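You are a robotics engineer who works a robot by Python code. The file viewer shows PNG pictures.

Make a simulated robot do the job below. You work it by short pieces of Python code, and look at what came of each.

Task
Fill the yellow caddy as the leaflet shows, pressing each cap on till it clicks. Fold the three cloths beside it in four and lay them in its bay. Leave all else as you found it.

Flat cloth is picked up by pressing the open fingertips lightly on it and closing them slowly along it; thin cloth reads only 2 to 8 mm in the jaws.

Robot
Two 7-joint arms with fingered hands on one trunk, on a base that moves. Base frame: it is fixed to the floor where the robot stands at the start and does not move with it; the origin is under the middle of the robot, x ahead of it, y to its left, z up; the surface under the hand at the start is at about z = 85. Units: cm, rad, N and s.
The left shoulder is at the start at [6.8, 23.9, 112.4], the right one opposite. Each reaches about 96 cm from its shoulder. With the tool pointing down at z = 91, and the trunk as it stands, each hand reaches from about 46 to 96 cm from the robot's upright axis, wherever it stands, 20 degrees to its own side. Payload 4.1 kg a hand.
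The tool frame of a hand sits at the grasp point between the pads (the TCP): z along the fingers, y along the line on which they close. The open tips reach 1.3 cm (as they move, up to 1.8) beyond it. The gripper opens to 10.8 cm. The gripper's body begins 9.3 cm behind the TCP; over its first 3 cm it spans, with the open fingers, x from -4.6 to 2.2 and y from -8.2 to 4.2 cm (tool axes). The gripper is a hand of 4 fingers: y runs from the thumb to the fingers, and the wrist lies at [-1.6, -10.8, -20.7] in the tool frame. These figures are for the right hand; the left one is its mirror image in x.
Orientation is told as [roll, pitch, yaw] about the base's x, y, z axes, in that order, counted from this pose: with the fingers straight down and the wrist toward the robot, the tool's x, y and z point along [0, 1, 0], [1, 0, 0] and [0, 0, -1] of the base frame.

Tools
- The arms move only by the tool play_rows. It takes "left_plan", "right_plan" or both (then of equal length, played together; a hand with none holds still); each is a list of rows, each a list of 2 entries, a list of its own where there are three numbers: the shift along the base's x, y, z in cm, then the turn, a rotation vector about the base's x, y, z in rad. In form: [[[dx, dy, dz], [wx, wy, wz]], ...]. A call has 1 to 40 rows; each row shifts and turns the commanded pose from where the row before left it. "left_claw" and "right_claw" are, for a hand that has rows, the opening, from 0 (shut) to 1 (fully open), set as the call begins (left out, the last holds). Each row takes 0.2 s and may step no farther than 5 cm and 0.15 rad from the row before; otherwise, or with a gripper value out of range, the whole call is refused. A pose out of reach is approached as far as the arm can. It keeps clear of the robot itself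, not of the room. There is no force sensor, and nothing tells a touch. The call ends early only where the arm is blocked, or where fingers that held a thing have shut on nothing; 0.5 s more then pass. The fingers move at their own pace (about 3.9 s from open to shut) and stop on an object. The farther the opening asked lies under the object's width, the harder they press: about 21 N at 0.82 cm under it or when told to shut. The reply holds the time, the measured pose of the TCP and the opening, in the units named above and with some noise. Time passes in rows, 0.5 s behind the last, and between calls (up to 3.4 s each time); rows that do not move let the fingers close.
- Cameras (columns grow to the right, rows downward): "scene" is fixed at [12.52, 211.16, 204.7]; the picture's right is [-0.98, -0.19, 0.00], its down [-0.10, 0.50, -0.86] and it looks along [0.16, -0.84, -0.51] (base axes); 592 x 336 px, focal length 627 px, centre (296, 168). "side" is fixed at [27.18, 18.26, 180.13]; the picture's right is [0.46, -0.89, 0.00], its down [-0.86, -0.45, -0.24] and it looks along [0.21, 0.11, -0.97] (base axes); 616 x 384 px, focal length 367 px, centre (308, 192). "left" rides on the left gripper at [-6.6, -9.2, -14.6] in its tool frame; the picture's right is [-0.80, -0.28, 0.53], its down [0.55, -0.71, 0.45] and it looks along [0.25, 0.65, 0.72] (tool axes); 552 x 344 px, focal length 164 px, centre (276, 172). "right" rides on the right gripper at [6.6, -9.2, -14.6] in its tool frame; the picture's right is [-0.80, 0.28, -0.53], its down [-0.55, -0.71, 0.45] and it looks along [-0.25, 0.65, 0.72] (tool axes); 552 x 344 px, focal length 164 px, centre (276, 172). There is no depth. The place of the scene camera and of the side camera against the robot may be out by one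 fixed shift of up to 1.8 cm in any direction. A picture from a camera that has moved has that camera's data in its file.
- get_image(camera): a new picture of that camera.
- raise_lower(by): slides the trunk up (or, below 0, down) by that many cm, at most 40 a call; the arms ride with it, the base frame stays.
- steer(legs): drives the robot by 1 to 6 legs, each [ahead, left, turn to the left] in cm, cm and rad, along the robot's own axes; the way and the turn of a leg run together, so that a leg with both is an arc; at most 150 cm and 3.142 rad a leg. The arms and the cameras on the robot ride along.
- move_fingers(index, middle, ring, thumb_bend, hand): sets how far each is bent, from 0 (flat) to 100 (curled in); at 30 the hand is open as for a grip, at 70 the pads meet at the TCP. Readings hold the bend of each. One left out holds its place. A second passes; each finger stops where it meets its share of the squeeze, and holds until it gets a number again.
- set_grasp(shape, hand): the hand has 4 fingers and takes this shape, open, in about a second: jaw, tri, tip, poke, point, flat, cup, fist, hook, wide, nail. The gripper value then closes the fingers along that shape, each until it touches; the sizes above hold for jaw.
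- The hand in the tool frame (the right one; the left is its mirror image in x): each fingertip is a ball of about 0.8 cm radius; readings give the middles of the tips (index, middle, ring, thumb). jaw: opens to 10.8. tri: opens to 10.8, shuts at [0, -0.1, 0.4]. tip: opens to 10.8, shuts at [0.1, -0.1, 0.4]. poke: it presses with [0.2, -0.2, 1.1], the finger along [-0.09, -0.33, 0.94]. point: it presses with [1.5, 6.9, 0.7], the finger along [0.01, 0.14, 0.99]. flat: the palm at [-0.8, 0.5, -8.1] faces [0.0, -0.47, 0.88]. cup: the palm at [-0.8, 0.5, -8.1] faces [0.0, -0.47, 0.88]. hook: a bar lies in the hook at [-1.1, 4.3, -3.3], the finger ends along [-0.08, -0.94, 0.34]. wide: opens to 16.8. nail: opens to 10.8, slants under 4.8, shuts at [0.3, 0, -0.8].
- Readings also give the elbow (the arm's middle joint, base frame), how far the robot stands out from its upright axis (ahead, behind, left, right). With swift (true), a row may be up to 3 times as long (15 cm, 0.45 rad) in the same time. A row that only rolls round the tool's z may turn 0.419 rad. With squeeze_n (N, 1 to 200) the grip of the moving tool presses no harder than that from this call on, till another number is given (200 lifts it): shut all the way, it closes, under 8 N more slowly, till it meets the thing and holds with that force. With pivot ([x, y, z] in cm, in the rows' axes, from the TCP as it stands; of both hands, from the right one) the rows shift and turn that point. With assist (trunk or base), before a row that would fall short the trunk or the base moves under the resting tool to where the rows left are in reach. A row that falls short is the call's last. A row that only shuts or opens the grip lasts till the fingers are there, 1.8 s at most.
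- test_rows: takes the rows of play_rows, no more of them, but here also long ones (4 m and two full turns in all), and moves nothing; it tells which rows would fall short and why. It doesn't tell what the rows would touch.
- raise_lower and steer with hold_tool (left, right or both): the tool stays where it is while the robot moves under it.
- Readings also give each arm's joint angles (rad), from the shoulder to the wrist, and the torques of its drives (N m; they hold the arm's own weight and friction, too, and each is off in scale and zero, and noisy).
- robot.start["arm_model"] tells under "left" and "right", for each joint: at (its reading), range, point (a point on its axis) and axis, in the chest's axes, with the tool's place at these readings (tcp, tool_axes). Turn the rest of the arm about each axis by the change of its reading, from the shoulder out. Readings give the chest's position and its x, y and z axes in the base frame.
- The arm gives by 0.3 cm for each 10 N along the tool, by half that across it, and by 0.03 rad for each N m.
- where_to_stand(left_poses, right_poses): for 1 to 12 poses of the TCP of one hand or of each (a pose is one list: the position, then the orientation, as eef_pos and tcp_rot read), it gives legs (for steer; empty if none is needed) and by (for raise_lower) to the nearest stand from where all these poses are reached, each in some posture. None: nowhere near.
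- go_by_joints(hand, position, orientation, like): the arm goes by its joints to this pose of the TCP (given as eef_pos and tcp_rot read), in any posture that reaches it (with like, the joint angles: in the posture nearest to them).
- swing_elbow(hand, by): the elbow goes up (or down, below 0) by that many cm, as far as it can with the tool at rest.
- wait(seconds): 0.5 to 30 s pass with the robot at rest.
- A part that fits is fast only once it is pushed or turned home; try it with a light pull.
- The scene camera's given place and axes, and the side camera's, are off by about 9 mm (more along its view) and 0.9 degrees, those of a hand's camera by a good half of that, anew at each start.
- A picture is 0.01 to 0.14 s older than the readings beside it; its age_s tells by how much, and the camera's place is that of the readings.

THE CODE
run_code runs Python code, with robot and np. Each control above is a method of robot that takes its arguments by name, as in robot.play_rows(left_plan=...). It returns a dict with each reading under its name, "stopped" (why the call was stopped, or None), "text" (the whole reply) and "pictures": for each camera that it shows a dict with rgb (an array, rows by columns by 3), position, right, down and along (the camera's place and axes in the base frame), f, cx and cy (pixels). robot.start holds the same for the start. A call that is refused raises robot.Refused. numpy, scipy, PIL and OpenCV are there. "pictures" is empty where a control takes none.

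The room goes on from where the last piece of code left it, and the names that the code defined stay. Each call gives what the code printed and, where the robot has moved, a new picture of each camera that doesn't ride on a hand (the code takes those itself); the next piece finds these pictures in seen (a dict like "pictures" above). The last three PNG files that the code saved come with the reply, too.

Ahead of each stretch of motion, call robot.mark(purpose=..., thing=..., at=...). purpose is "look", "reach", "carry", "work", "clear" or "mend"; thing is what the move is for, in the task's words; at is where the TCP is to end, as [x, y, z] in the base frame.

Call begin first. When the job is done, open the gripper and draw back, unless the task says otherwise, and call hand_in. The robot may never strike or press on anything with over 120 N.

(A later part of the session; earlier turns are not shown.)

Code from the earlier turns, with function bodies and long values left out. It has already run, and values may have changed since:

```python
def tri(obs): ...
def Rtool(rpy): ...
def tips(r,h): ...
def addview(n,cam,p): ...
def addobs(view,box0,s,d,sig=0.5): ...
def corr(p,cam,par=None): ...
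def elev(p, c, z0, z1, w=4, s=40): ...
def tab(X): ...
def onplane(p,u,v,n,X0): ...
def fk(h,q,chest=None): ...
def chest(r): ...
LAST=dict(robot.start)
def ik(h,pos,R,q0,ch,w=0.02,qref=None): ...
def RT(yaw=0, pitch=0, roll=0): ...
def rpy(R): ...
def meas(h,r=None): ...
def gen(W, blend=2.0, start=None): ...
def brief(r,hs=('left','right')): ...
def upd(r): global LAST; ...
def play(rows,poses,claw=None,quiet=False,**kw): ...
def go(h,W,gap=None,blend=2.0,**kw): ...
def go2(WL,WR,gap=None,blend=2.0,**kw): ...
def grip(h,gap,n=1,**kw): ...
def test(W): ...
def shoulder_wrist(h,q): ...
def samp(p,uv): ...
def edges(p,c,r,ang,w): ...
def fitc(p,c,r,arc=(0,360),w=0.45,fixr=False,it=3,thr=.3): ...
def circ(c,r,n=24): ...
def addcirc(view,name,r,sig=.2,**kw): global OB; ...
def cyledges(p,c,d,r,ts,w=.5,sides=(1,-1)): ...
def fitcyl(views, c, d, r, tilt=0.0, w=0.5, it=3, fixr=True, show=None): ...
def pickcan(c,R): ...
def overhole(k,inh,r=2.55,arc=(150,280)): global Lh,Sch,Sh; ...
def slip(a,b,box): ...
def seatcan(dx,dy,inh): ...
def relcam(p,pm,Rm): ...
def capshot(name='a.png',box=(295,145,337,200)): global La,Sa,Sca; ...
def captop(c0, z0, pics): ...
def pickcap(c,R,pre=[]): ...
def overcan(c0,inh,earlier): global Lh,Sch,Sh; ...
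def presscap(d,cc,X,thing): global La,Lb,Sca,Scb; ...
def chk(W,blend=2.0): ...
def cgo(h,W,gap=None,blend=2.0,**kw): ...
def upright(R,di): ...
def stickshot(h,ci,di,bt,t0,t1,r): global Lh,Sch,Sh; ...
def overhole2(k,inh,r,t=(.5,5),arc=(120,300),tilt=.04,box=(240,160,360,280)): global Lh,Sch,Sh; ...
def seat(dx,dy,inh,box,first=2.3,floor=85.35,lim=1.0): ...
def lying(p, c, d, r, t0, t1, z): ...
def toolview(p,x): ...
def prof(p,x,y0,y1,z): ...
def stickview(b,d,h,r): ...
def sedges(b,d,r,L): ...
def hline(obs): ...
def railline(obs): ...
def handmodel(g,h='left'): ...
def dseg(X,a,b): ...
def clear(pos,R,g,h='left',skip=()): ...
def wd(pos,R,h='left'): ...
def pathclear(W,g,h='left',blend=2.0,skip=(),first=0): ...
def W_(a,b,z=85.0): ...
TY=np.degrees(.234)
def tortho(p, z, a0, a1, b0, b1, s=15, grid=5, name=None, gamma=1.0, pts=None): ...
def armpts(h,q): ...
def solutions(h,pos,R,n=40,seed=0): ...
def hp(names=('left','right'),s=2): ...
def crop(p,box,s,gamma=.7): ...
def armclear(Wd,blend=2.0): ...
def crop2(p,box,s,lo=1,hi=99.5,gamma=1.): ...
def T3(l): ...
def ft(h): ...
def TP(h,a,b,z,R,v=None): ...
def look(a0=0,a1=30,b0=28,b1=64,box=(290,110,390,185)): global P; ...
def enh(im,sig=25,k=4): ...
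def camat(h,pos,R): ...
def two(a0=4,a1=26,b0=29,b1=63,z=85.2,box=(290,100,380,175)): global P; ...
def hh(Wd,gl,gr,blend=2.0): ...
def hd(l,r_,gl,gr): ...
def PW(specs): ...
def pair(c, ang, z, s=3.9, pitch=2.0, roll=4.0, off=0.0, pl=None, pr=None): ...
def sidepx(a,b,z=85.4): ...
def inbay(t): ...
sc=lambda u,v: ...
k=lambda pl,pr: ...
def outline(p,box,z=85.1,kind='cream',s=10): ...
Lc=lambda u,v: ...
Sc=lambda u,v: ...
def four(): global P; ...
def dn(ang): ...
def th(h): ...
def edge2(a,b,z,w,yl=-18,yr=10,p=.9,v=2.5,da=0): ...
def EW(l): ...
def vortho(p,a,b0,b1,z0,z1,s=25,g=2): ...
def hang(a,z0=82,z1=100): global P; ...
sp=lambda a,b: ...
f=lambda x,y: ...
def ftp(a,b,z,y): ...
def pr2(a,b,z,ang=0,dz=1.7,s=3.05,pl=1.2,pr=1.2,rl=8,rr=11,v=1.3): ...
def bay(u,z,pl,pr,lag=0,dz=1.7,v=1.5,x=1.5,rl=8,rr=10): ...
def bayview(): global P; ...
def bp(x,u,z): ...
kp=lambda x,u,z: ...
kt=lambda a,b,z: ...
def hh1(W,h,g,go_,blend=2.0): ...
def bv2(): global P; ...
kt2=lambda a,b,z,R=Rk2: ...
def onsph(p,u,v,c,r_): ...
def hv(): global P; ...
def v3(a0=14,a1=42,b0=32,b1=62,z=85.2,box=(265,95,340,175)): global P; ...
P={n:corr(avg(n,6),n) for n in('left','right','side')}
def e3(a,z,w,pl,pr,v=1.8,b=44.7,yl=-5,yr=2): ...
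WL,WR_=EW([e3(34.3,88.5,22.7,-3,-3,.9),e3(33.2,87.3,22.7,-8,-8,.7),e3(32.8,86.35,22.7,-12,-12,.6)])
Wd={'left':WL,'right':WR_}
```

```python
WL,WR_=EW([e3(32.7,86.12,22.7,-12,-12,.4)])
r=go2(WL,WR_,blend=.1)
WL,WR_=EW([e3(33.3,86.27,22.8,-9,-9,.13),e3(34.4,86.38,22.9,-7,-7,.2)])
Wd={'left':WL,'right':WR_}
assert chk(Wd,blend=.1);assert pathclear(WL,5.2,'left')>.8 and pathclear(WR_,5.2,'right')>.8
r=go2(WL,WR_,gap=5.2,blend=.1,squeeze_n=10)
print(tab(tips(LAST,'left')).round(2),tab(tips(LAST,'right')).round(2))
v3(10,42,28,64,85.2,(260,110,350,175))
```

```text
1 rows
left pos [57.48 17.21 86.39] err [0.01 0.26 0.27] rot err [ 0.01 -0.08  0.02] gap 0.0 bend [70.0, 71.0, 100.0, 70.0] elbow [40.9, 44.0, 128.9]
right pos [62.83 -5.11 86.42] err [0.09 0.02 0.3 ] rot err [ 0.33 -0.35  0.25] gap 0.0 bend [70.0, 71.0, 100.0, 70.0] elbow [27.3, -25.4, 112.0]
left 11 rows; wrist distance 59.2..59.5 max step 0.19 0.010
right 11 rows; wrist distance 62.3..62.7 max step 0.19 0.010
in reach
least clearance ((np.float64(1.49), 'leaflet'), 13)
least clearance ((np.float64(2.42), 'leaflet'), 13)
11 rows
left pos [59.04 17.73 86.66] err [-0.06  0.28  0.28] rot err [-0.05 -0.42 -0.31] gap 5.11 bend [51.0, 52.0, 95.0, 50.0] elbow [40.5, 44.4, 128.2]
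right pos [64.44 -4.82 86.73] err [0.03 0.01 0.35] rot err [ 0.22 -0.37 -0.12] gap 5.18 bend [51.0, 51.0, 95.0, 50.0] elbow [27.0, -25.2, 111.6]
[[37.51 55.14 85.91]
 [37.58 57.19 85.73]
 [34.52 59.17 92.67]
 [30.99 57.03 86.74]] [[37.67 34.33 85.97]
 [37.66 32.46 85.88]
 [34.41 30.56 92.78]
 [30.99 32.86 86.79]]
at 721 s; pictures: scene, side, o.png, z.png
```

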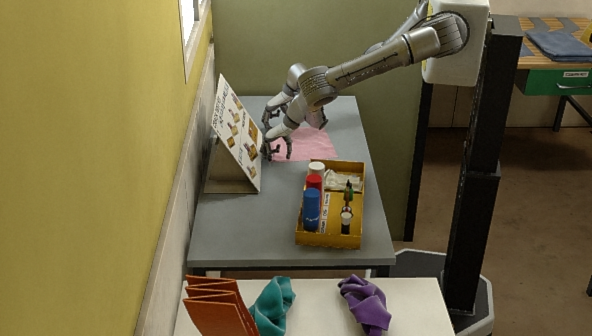

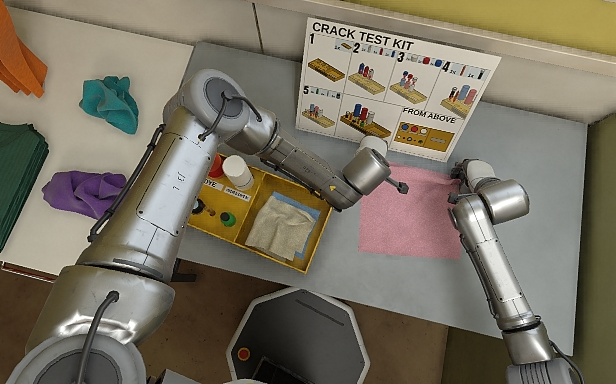

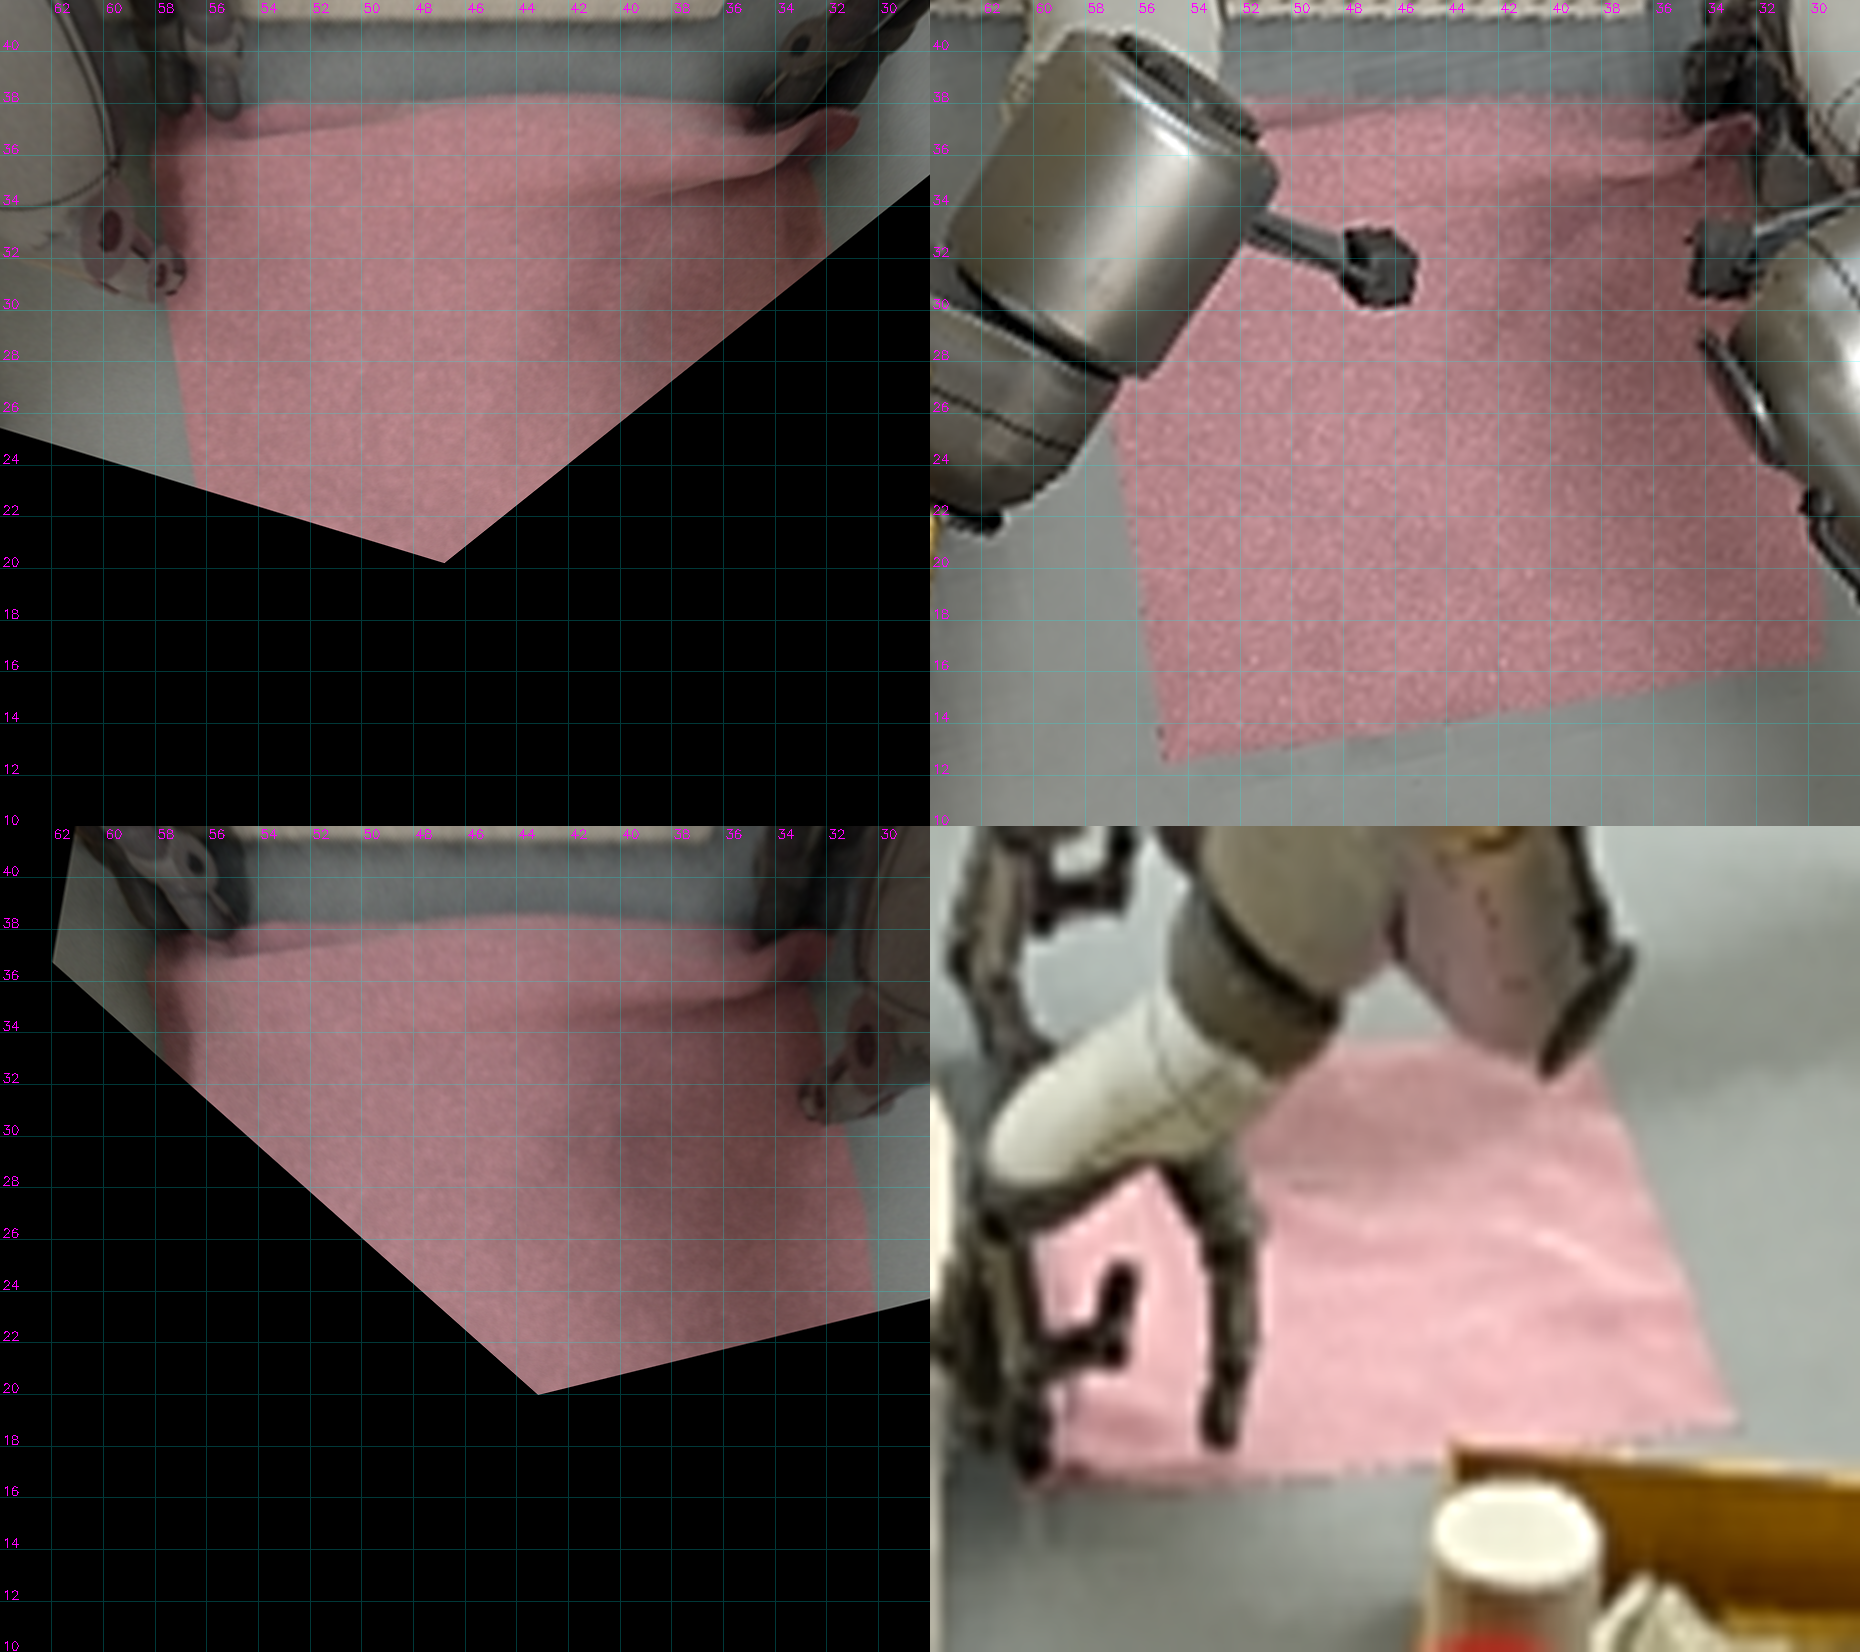

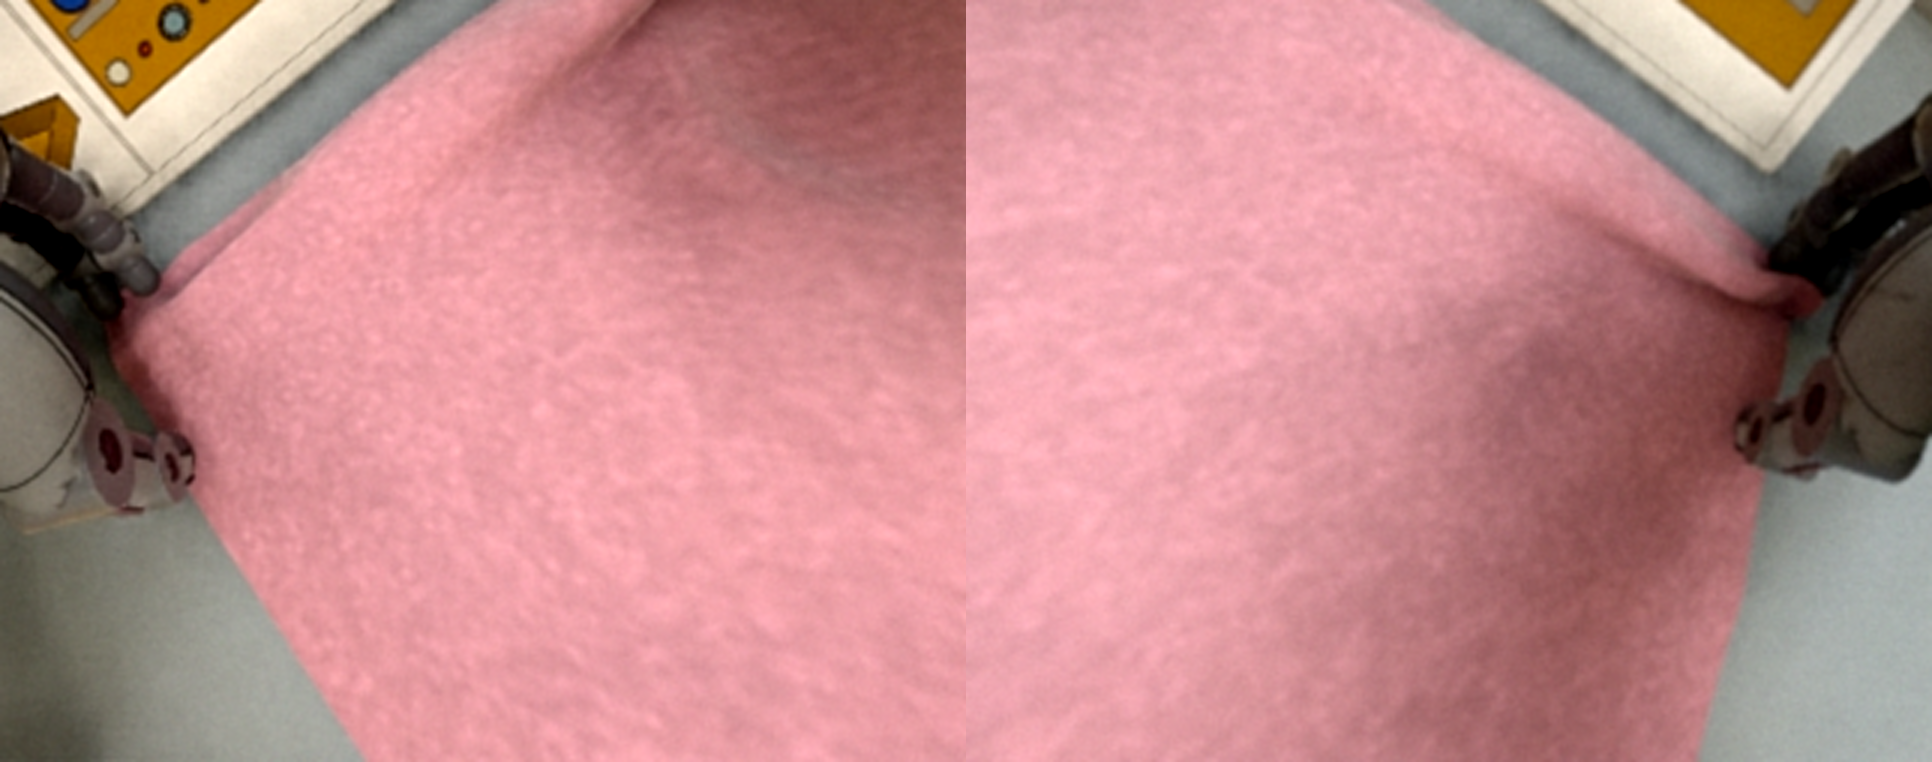

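```python
Rf=RT(TY+8.5,.9,0)
WL=[(W_(34.0,56.1,88.5),RT(TY-5,-6,0),1.0),(W_(30,55.3,91),RT(TY+2,-2,0),1.8),(W_(25.7,54.2,90),Rf,1.8)]
WR_=[(W_(34.0,33.3,88.5),RT(TY+2,-6,0),1.0),(W_(31.5,33.5,91),RT(TY+5,-2,0),1.8),(W_(28.9,33.9,90),Rf,1.8)]
Wd={'left':WL,'right':WR_}
assert chk(Wd,blend=1);hh(Wd,5.2,5.2,blend=1);armclear(Wd,blend=1)
robot.mark(purpose='reach',thing='pink cloth',at=W_(28.9,33.9,86.05).tolist())
r=go2(WL,WR_,blend=1)
v3(10,43,26,62,85.2,(260,110,350,175))
```

```text
left 9 rows; wrist distance 52.8..59.5 max step 1.65 0.049
right 9 rows; wrist distance 55.0..62.8 max step 1.22 0.030
in reach
hand to hand (2.8, 9)
left arm clearance (np.float64(12.2), 'rimlevel', 0) ik err 0.00 end q [ 1.09  0.45 -1.89  1.82  0.4  -1.51  2.38] elbow [ 21.  84. 126.]
right arm clearance (np.float64(12.2), 'rimlevel', 0) ik err 0.00 end q [ 0.37  0.52 -0.78  1.71  0.29 -1.01  0.55] elbow [-14.  18. 110.]
9 rows
left pos [51.01 13.77 90.12] err [-0.08  0.24  0.12] rot err [-0.1  -0.06 -0.08] gap 5.25 bend [51.0, 51.0, 95.0, 50.0] elbow [40.1, 41.8, 125.8]
right pos [58.93 -5.58 90.02] err [ 0.02 -0.11  0.02] rot err [-0.08 -0.11  0.09] gap 5.22 bend [50.0, 51.0, 95.0, 50.0] elbow [21.0, -30.7, 110.6]
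at 723 s; pictures: scene, side, o.png, z.png
```

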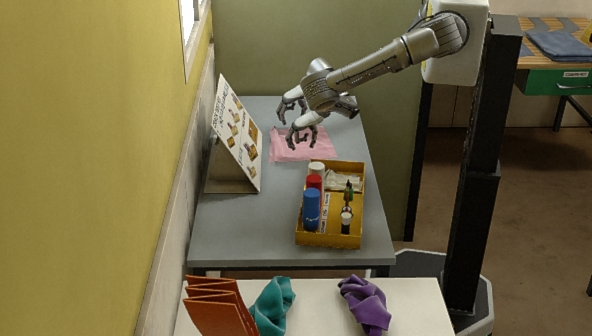

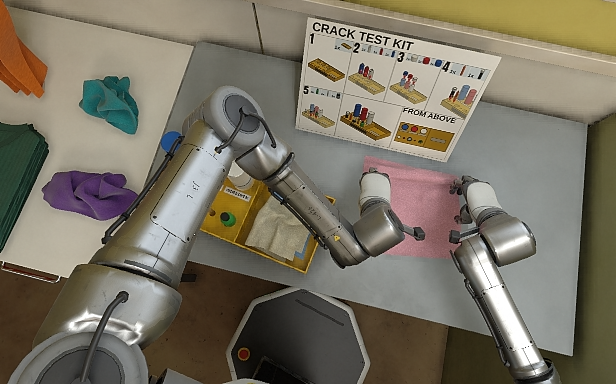

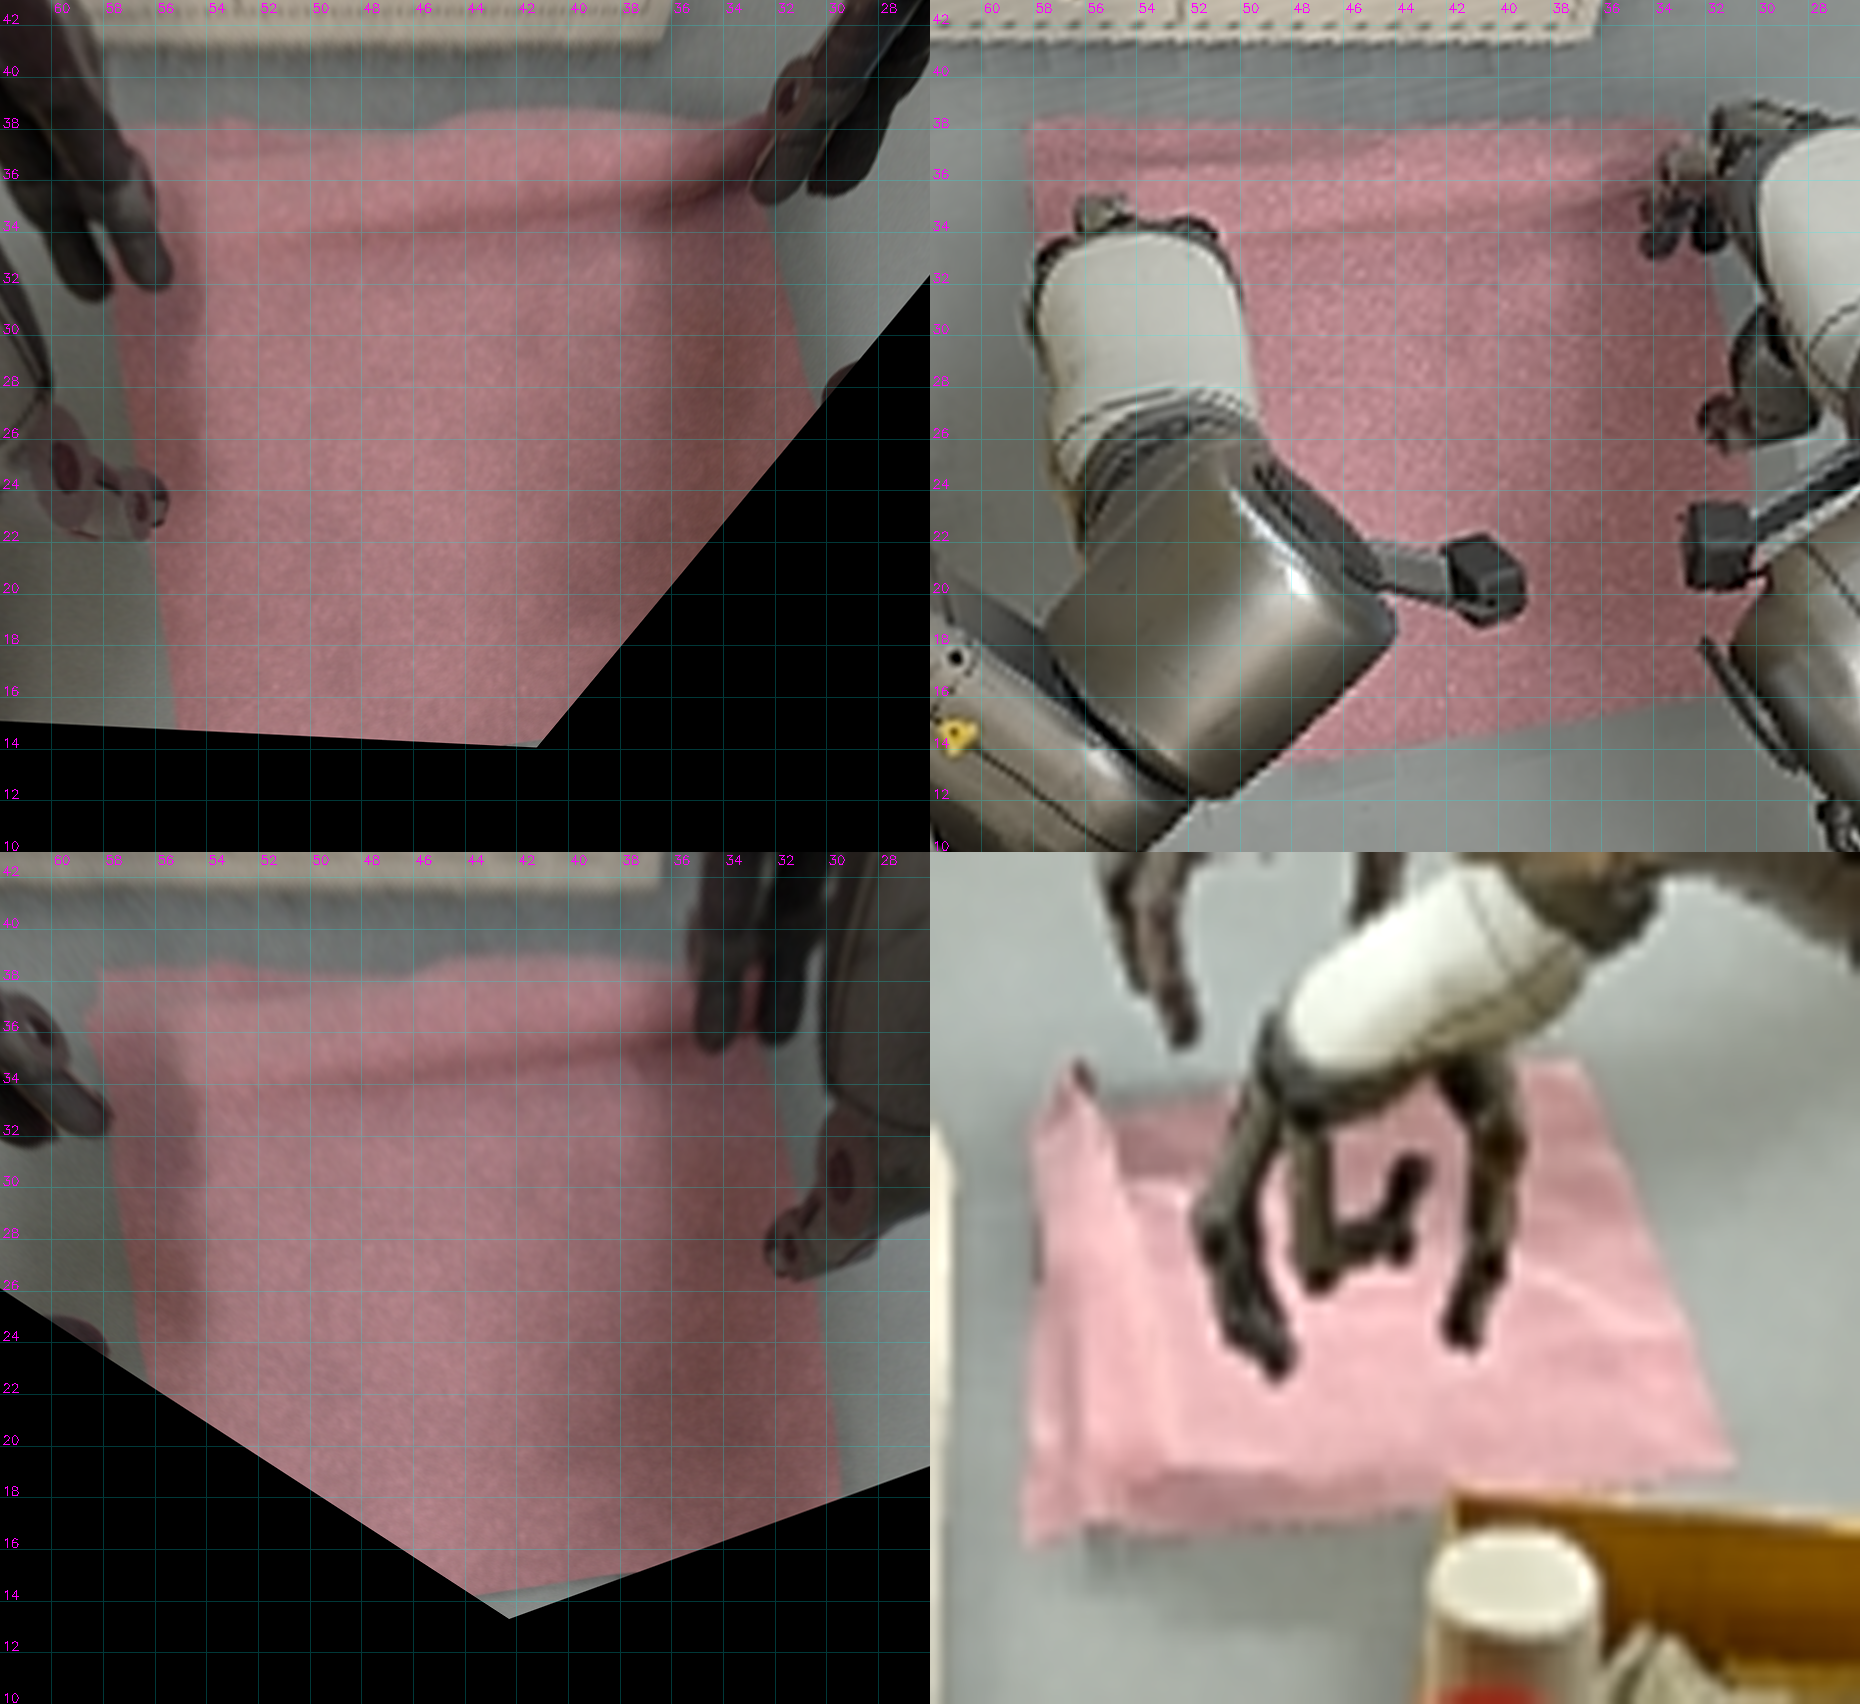

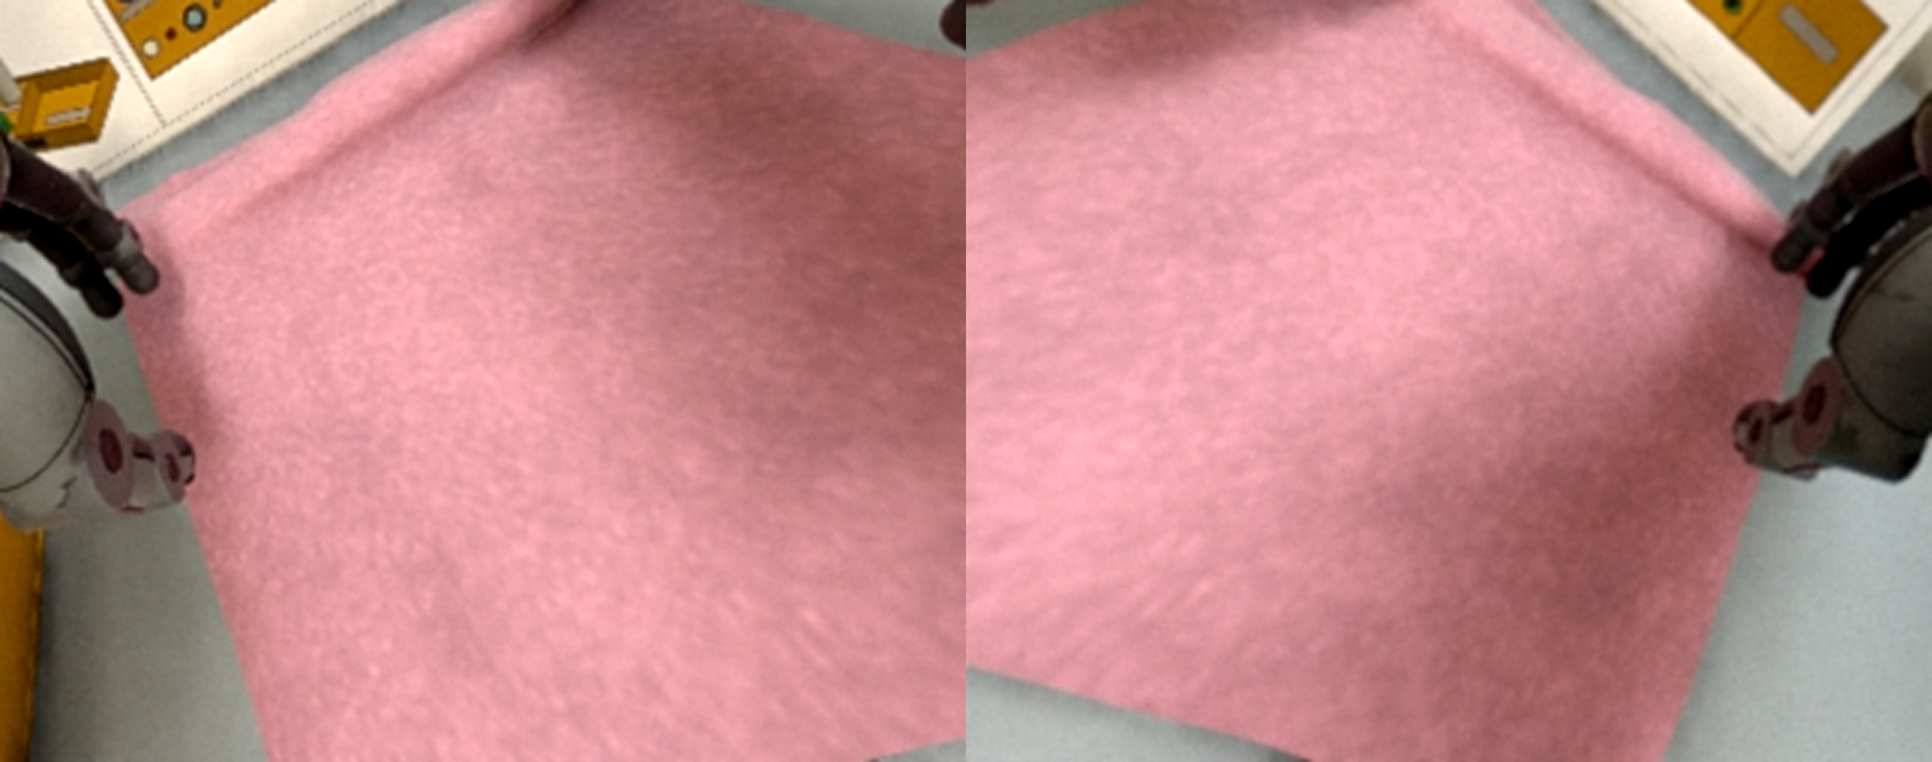

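```python
WL=[(W_(25.65,53.9,87.5),Rf,1.3),(W_(25.65,53.85,86.0),Rf,.8)]
WR_=[(W_(28.9,33.9,87.5),Rf,1.3),(W_(28.9,33.9,86.03),Rf,.8)]
assert chk({'left':WL,'right':WR_},blend=.5)
r=go2(WL,WR_,blend=.5)
print(tab(tips(LAST,'left')).round(2),tab(tips(LAST,'right')).round(2))
r=grip(['left','right'],0,1,squeeze_n=7)
print(tab(tips(LAST,'left')).round(2),tab(tips(LAST,'right')).round(2))
v3(10,43,26,62,85.2,(260,110,350,175))
```

```text
left 5 rows; wrist distance 52.7..55.4 max step 1.10 0.000
right 5 rows; wrist distance 54.8..57.3 max step 1.09 0.000
in reach
5 rows
left pos [51.   13.47 86.27] err [-0.12  0.29  0.27] rot err [-0.14  0.05 -0.19] gap 5.29 bend [51.0, 51.0, 95.0, 50.0] elbow [39.2, 40.6, 123.7]
right pos [58.88 -5.53 86.34] err [-0.03 -0.06  0.31] rot err [-0.21 -0.1   0.09] gap 5.22 bend [50.0, 51.0, 95.0, 50.0] elbow [20.4, -29.5, 109.7]
[[29.13 53.76 85.9 ]
 [28.88 55.49 85.92]
 [24.3  56.73 92.21]
 [22.16 53.93 85.9 ]] [[32.07 35.41 85.95]
 [32.24 33.45 85.92]
 [28.37 31.09 92.34]
 [25.51 33.06 85.95]]
1 rows
left pos [50.94 13.37 86.39] err [-0.18  0.19  0.39] rot err [-0.24  0.13 -0.19] gap 0.0 bend [71.0, 71.0, 99.0, 70.0] elbow [39.3, 40.6, 123.7]
right pos [58.88 -5.49 86.46] err [-0.03 -0.02  0.43] rot err [-0.08 -0.11  0.09] gap 0.0 bend [70.0, 71.0, 100.0, 70.0] elbow [20.5, -29.5, 109.7]
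[[25.84 52.95 85.91]
 [25.54 54.9  85.82]
 [24.26 56.65 92.96]
 [24.42 53.97 85.89]] [[28.79 35.07 86.04]
 [29.16 33.01 86.03]
 [28.68 31.19 93.53]
 [27.78 33.83 86.04]]
at 728 s; pictures: scene, side, o.png, z.png
```

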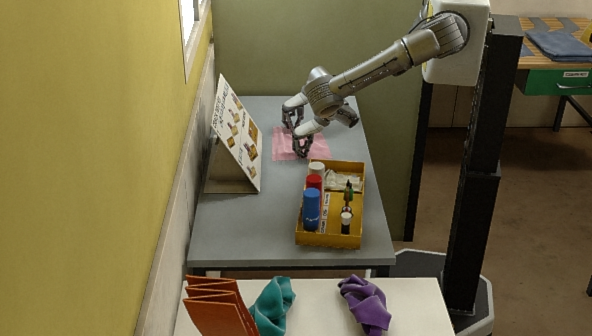

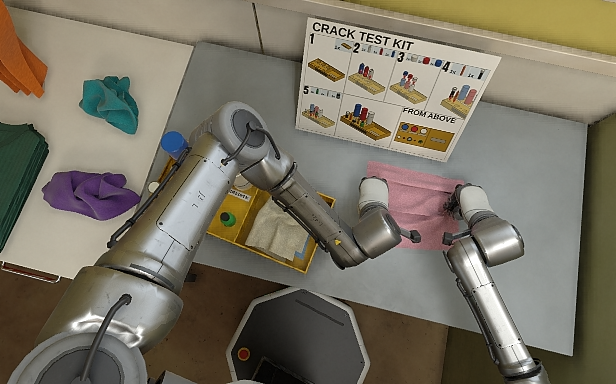

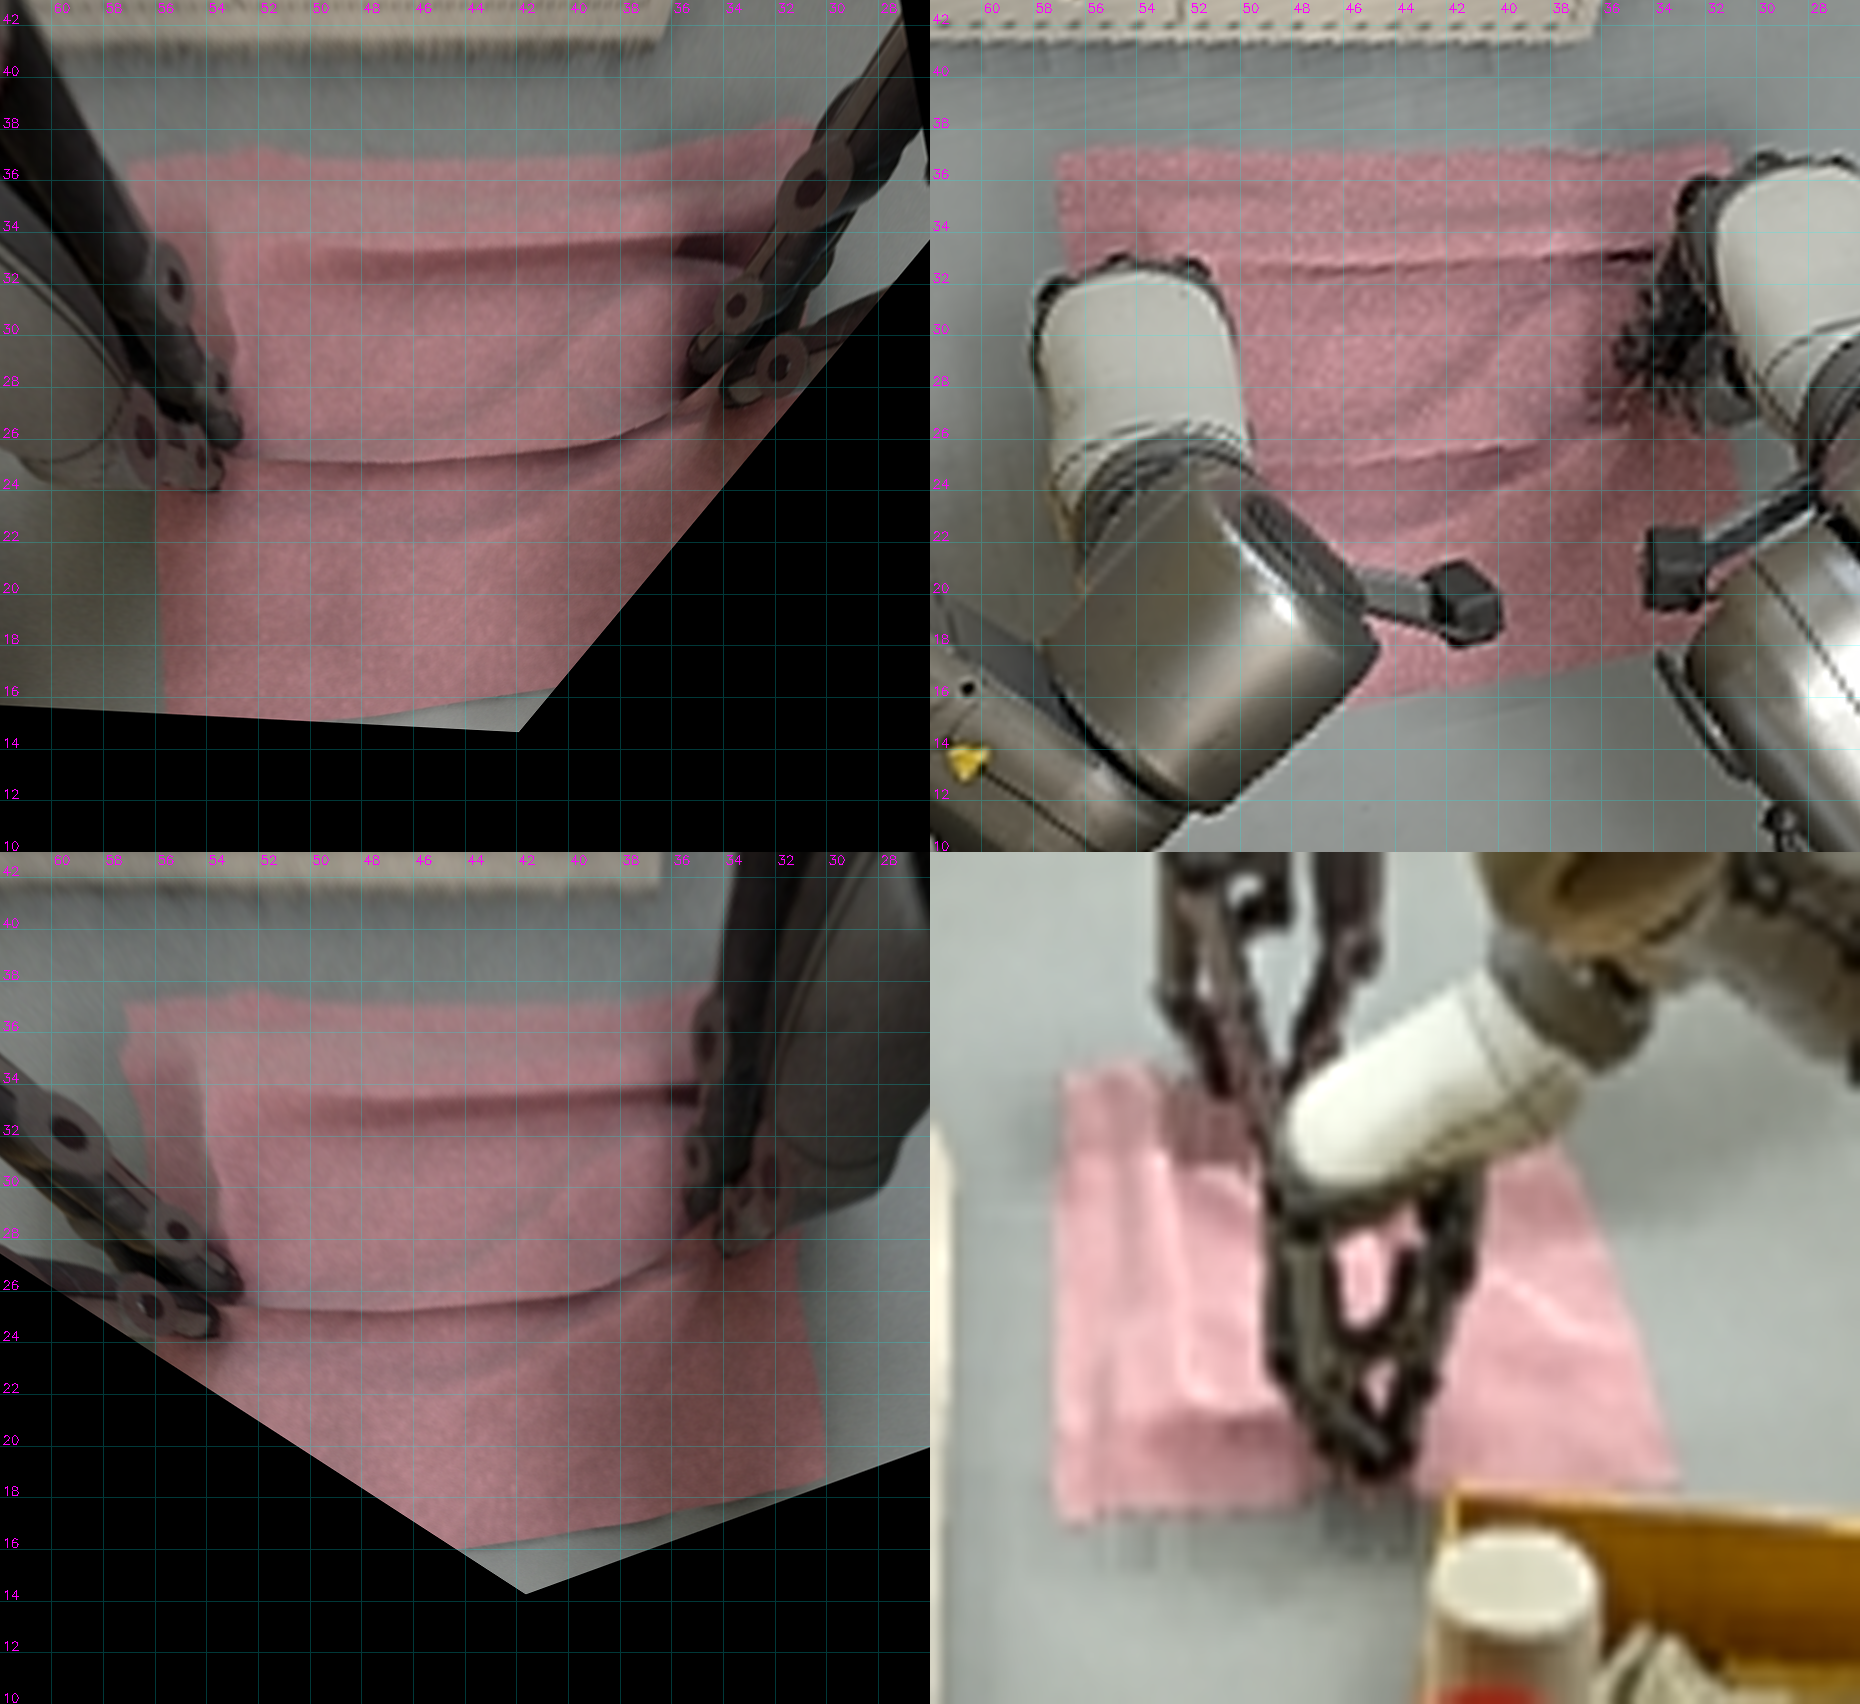

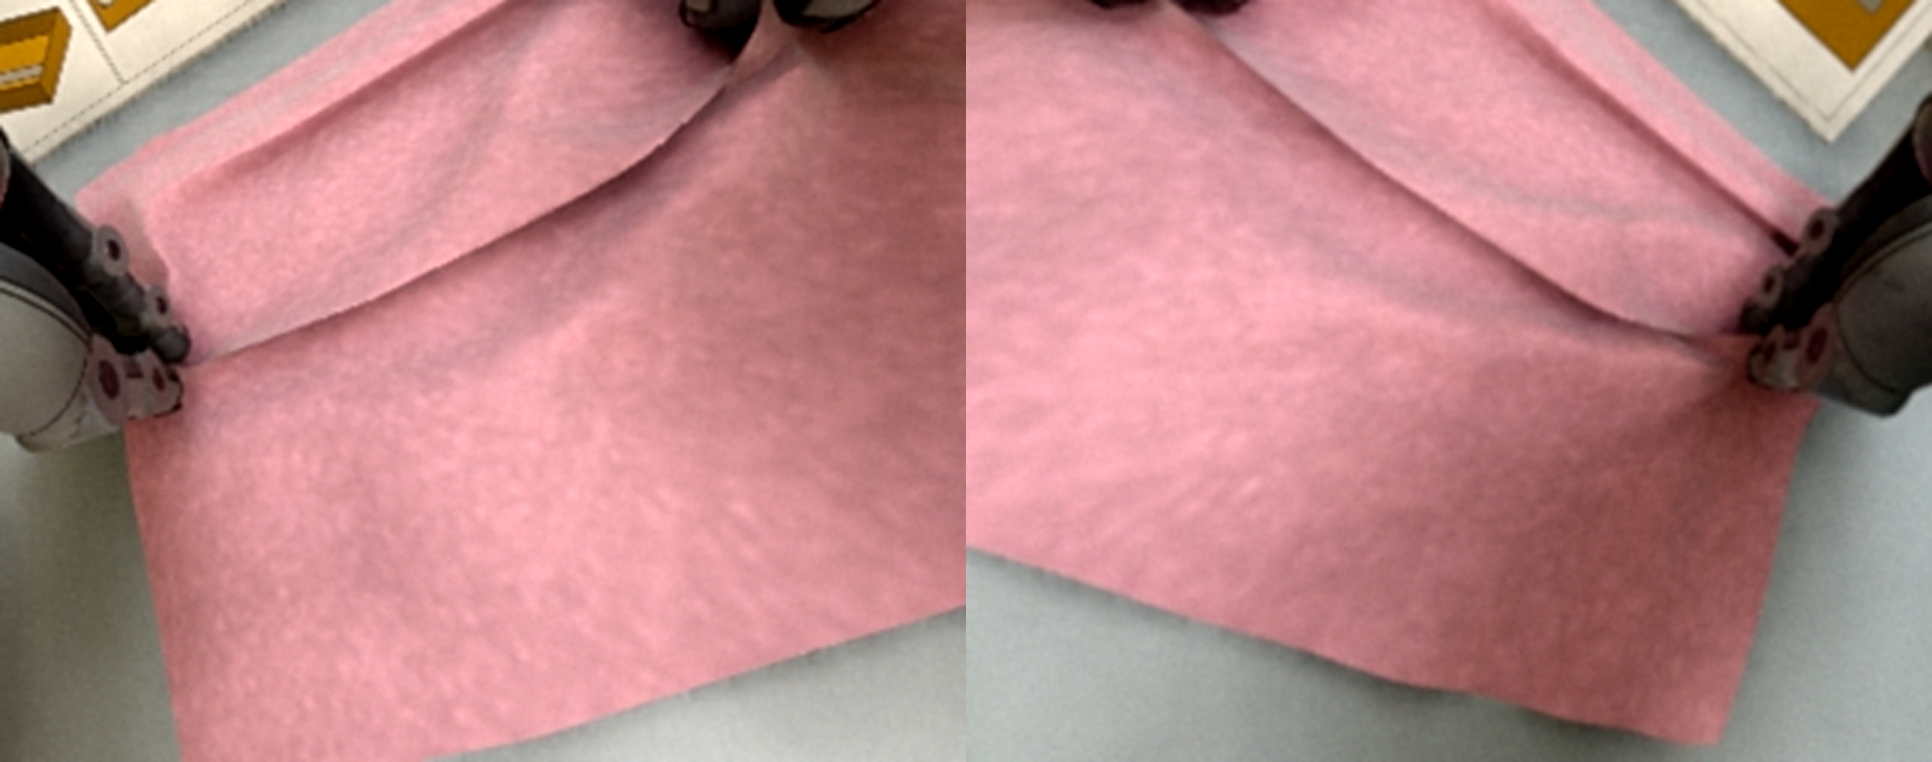

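```python
def f1(a,z,ang=0,w=20.4,b=45.5,p=.9,v=1.8):
    d,n=dn(ang);c=np.array([a,b]);R=RT(TY+ang,p,0)
    return (W_(*(c+n*w/2),z),R,v),(W_(*(c-n*w/2),z),R,v)
WL,WR_=EW([f1(27.2,90,9,20.25,43.9,v=1.2),f1(26,96,7,20.35,44.2),f1(22,98.8,2,20.4,45),f1(16.5,98.6,0,20.4,45.5,v=1.4)])
Wd={'left':WL,'right':WR_}
assert chk(Wd);hh(Wd,0,0);armclear(Wd)
robot.mark(purpose='work',thing='pink cloth',at=W_(28,35.3,87.5).tolist())
r=go2(WL,WR_)
hang(16.3)
```

```text
left 17 rows; wrist distance 41.0..55.5 max step 1.66 0.026
right 17 rows; wrist distance 39.4..57.5 max step 1.70 0.026
in reach
hand to hand (2.4, 0)
left arm clearance (np.float64(10.5), 'rimlevel', 0) ik err 0.00 end q [ 1.15  0.51 -1.91  2.24  0.38 -1.75  2.41] elbow [ 23.  85. 129.]
right arm clearance (np.float64(10.6), 'rimlevel', 0) ik err 0.00 end q [ 0.16  0.61 -0.75  2.23  0.11 -1.38  0.77] elbow [-22.  17. 110.]
17 rows
left pos [41.74 13.03 98.66] err [-0.06  0.17  0.06] rot err [-0.16 -0.06 -0.12] gap 0.0 bend [70.0, 71.0, 100.0, 70.0] elbow [41.0, 43.1, 128.5]
right pos [46.58 -7.08 98.63] err [ 0.05 -0.09  0.03] rot err [-0.26 -0.14  0.11] gap 0.0 bend [70.0, 71.0, 100.0, 70.0] elbow [13.0, -34.4, 109.7]
at 732 s; pictures: scene, side, o.png, z.png, s.png
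```

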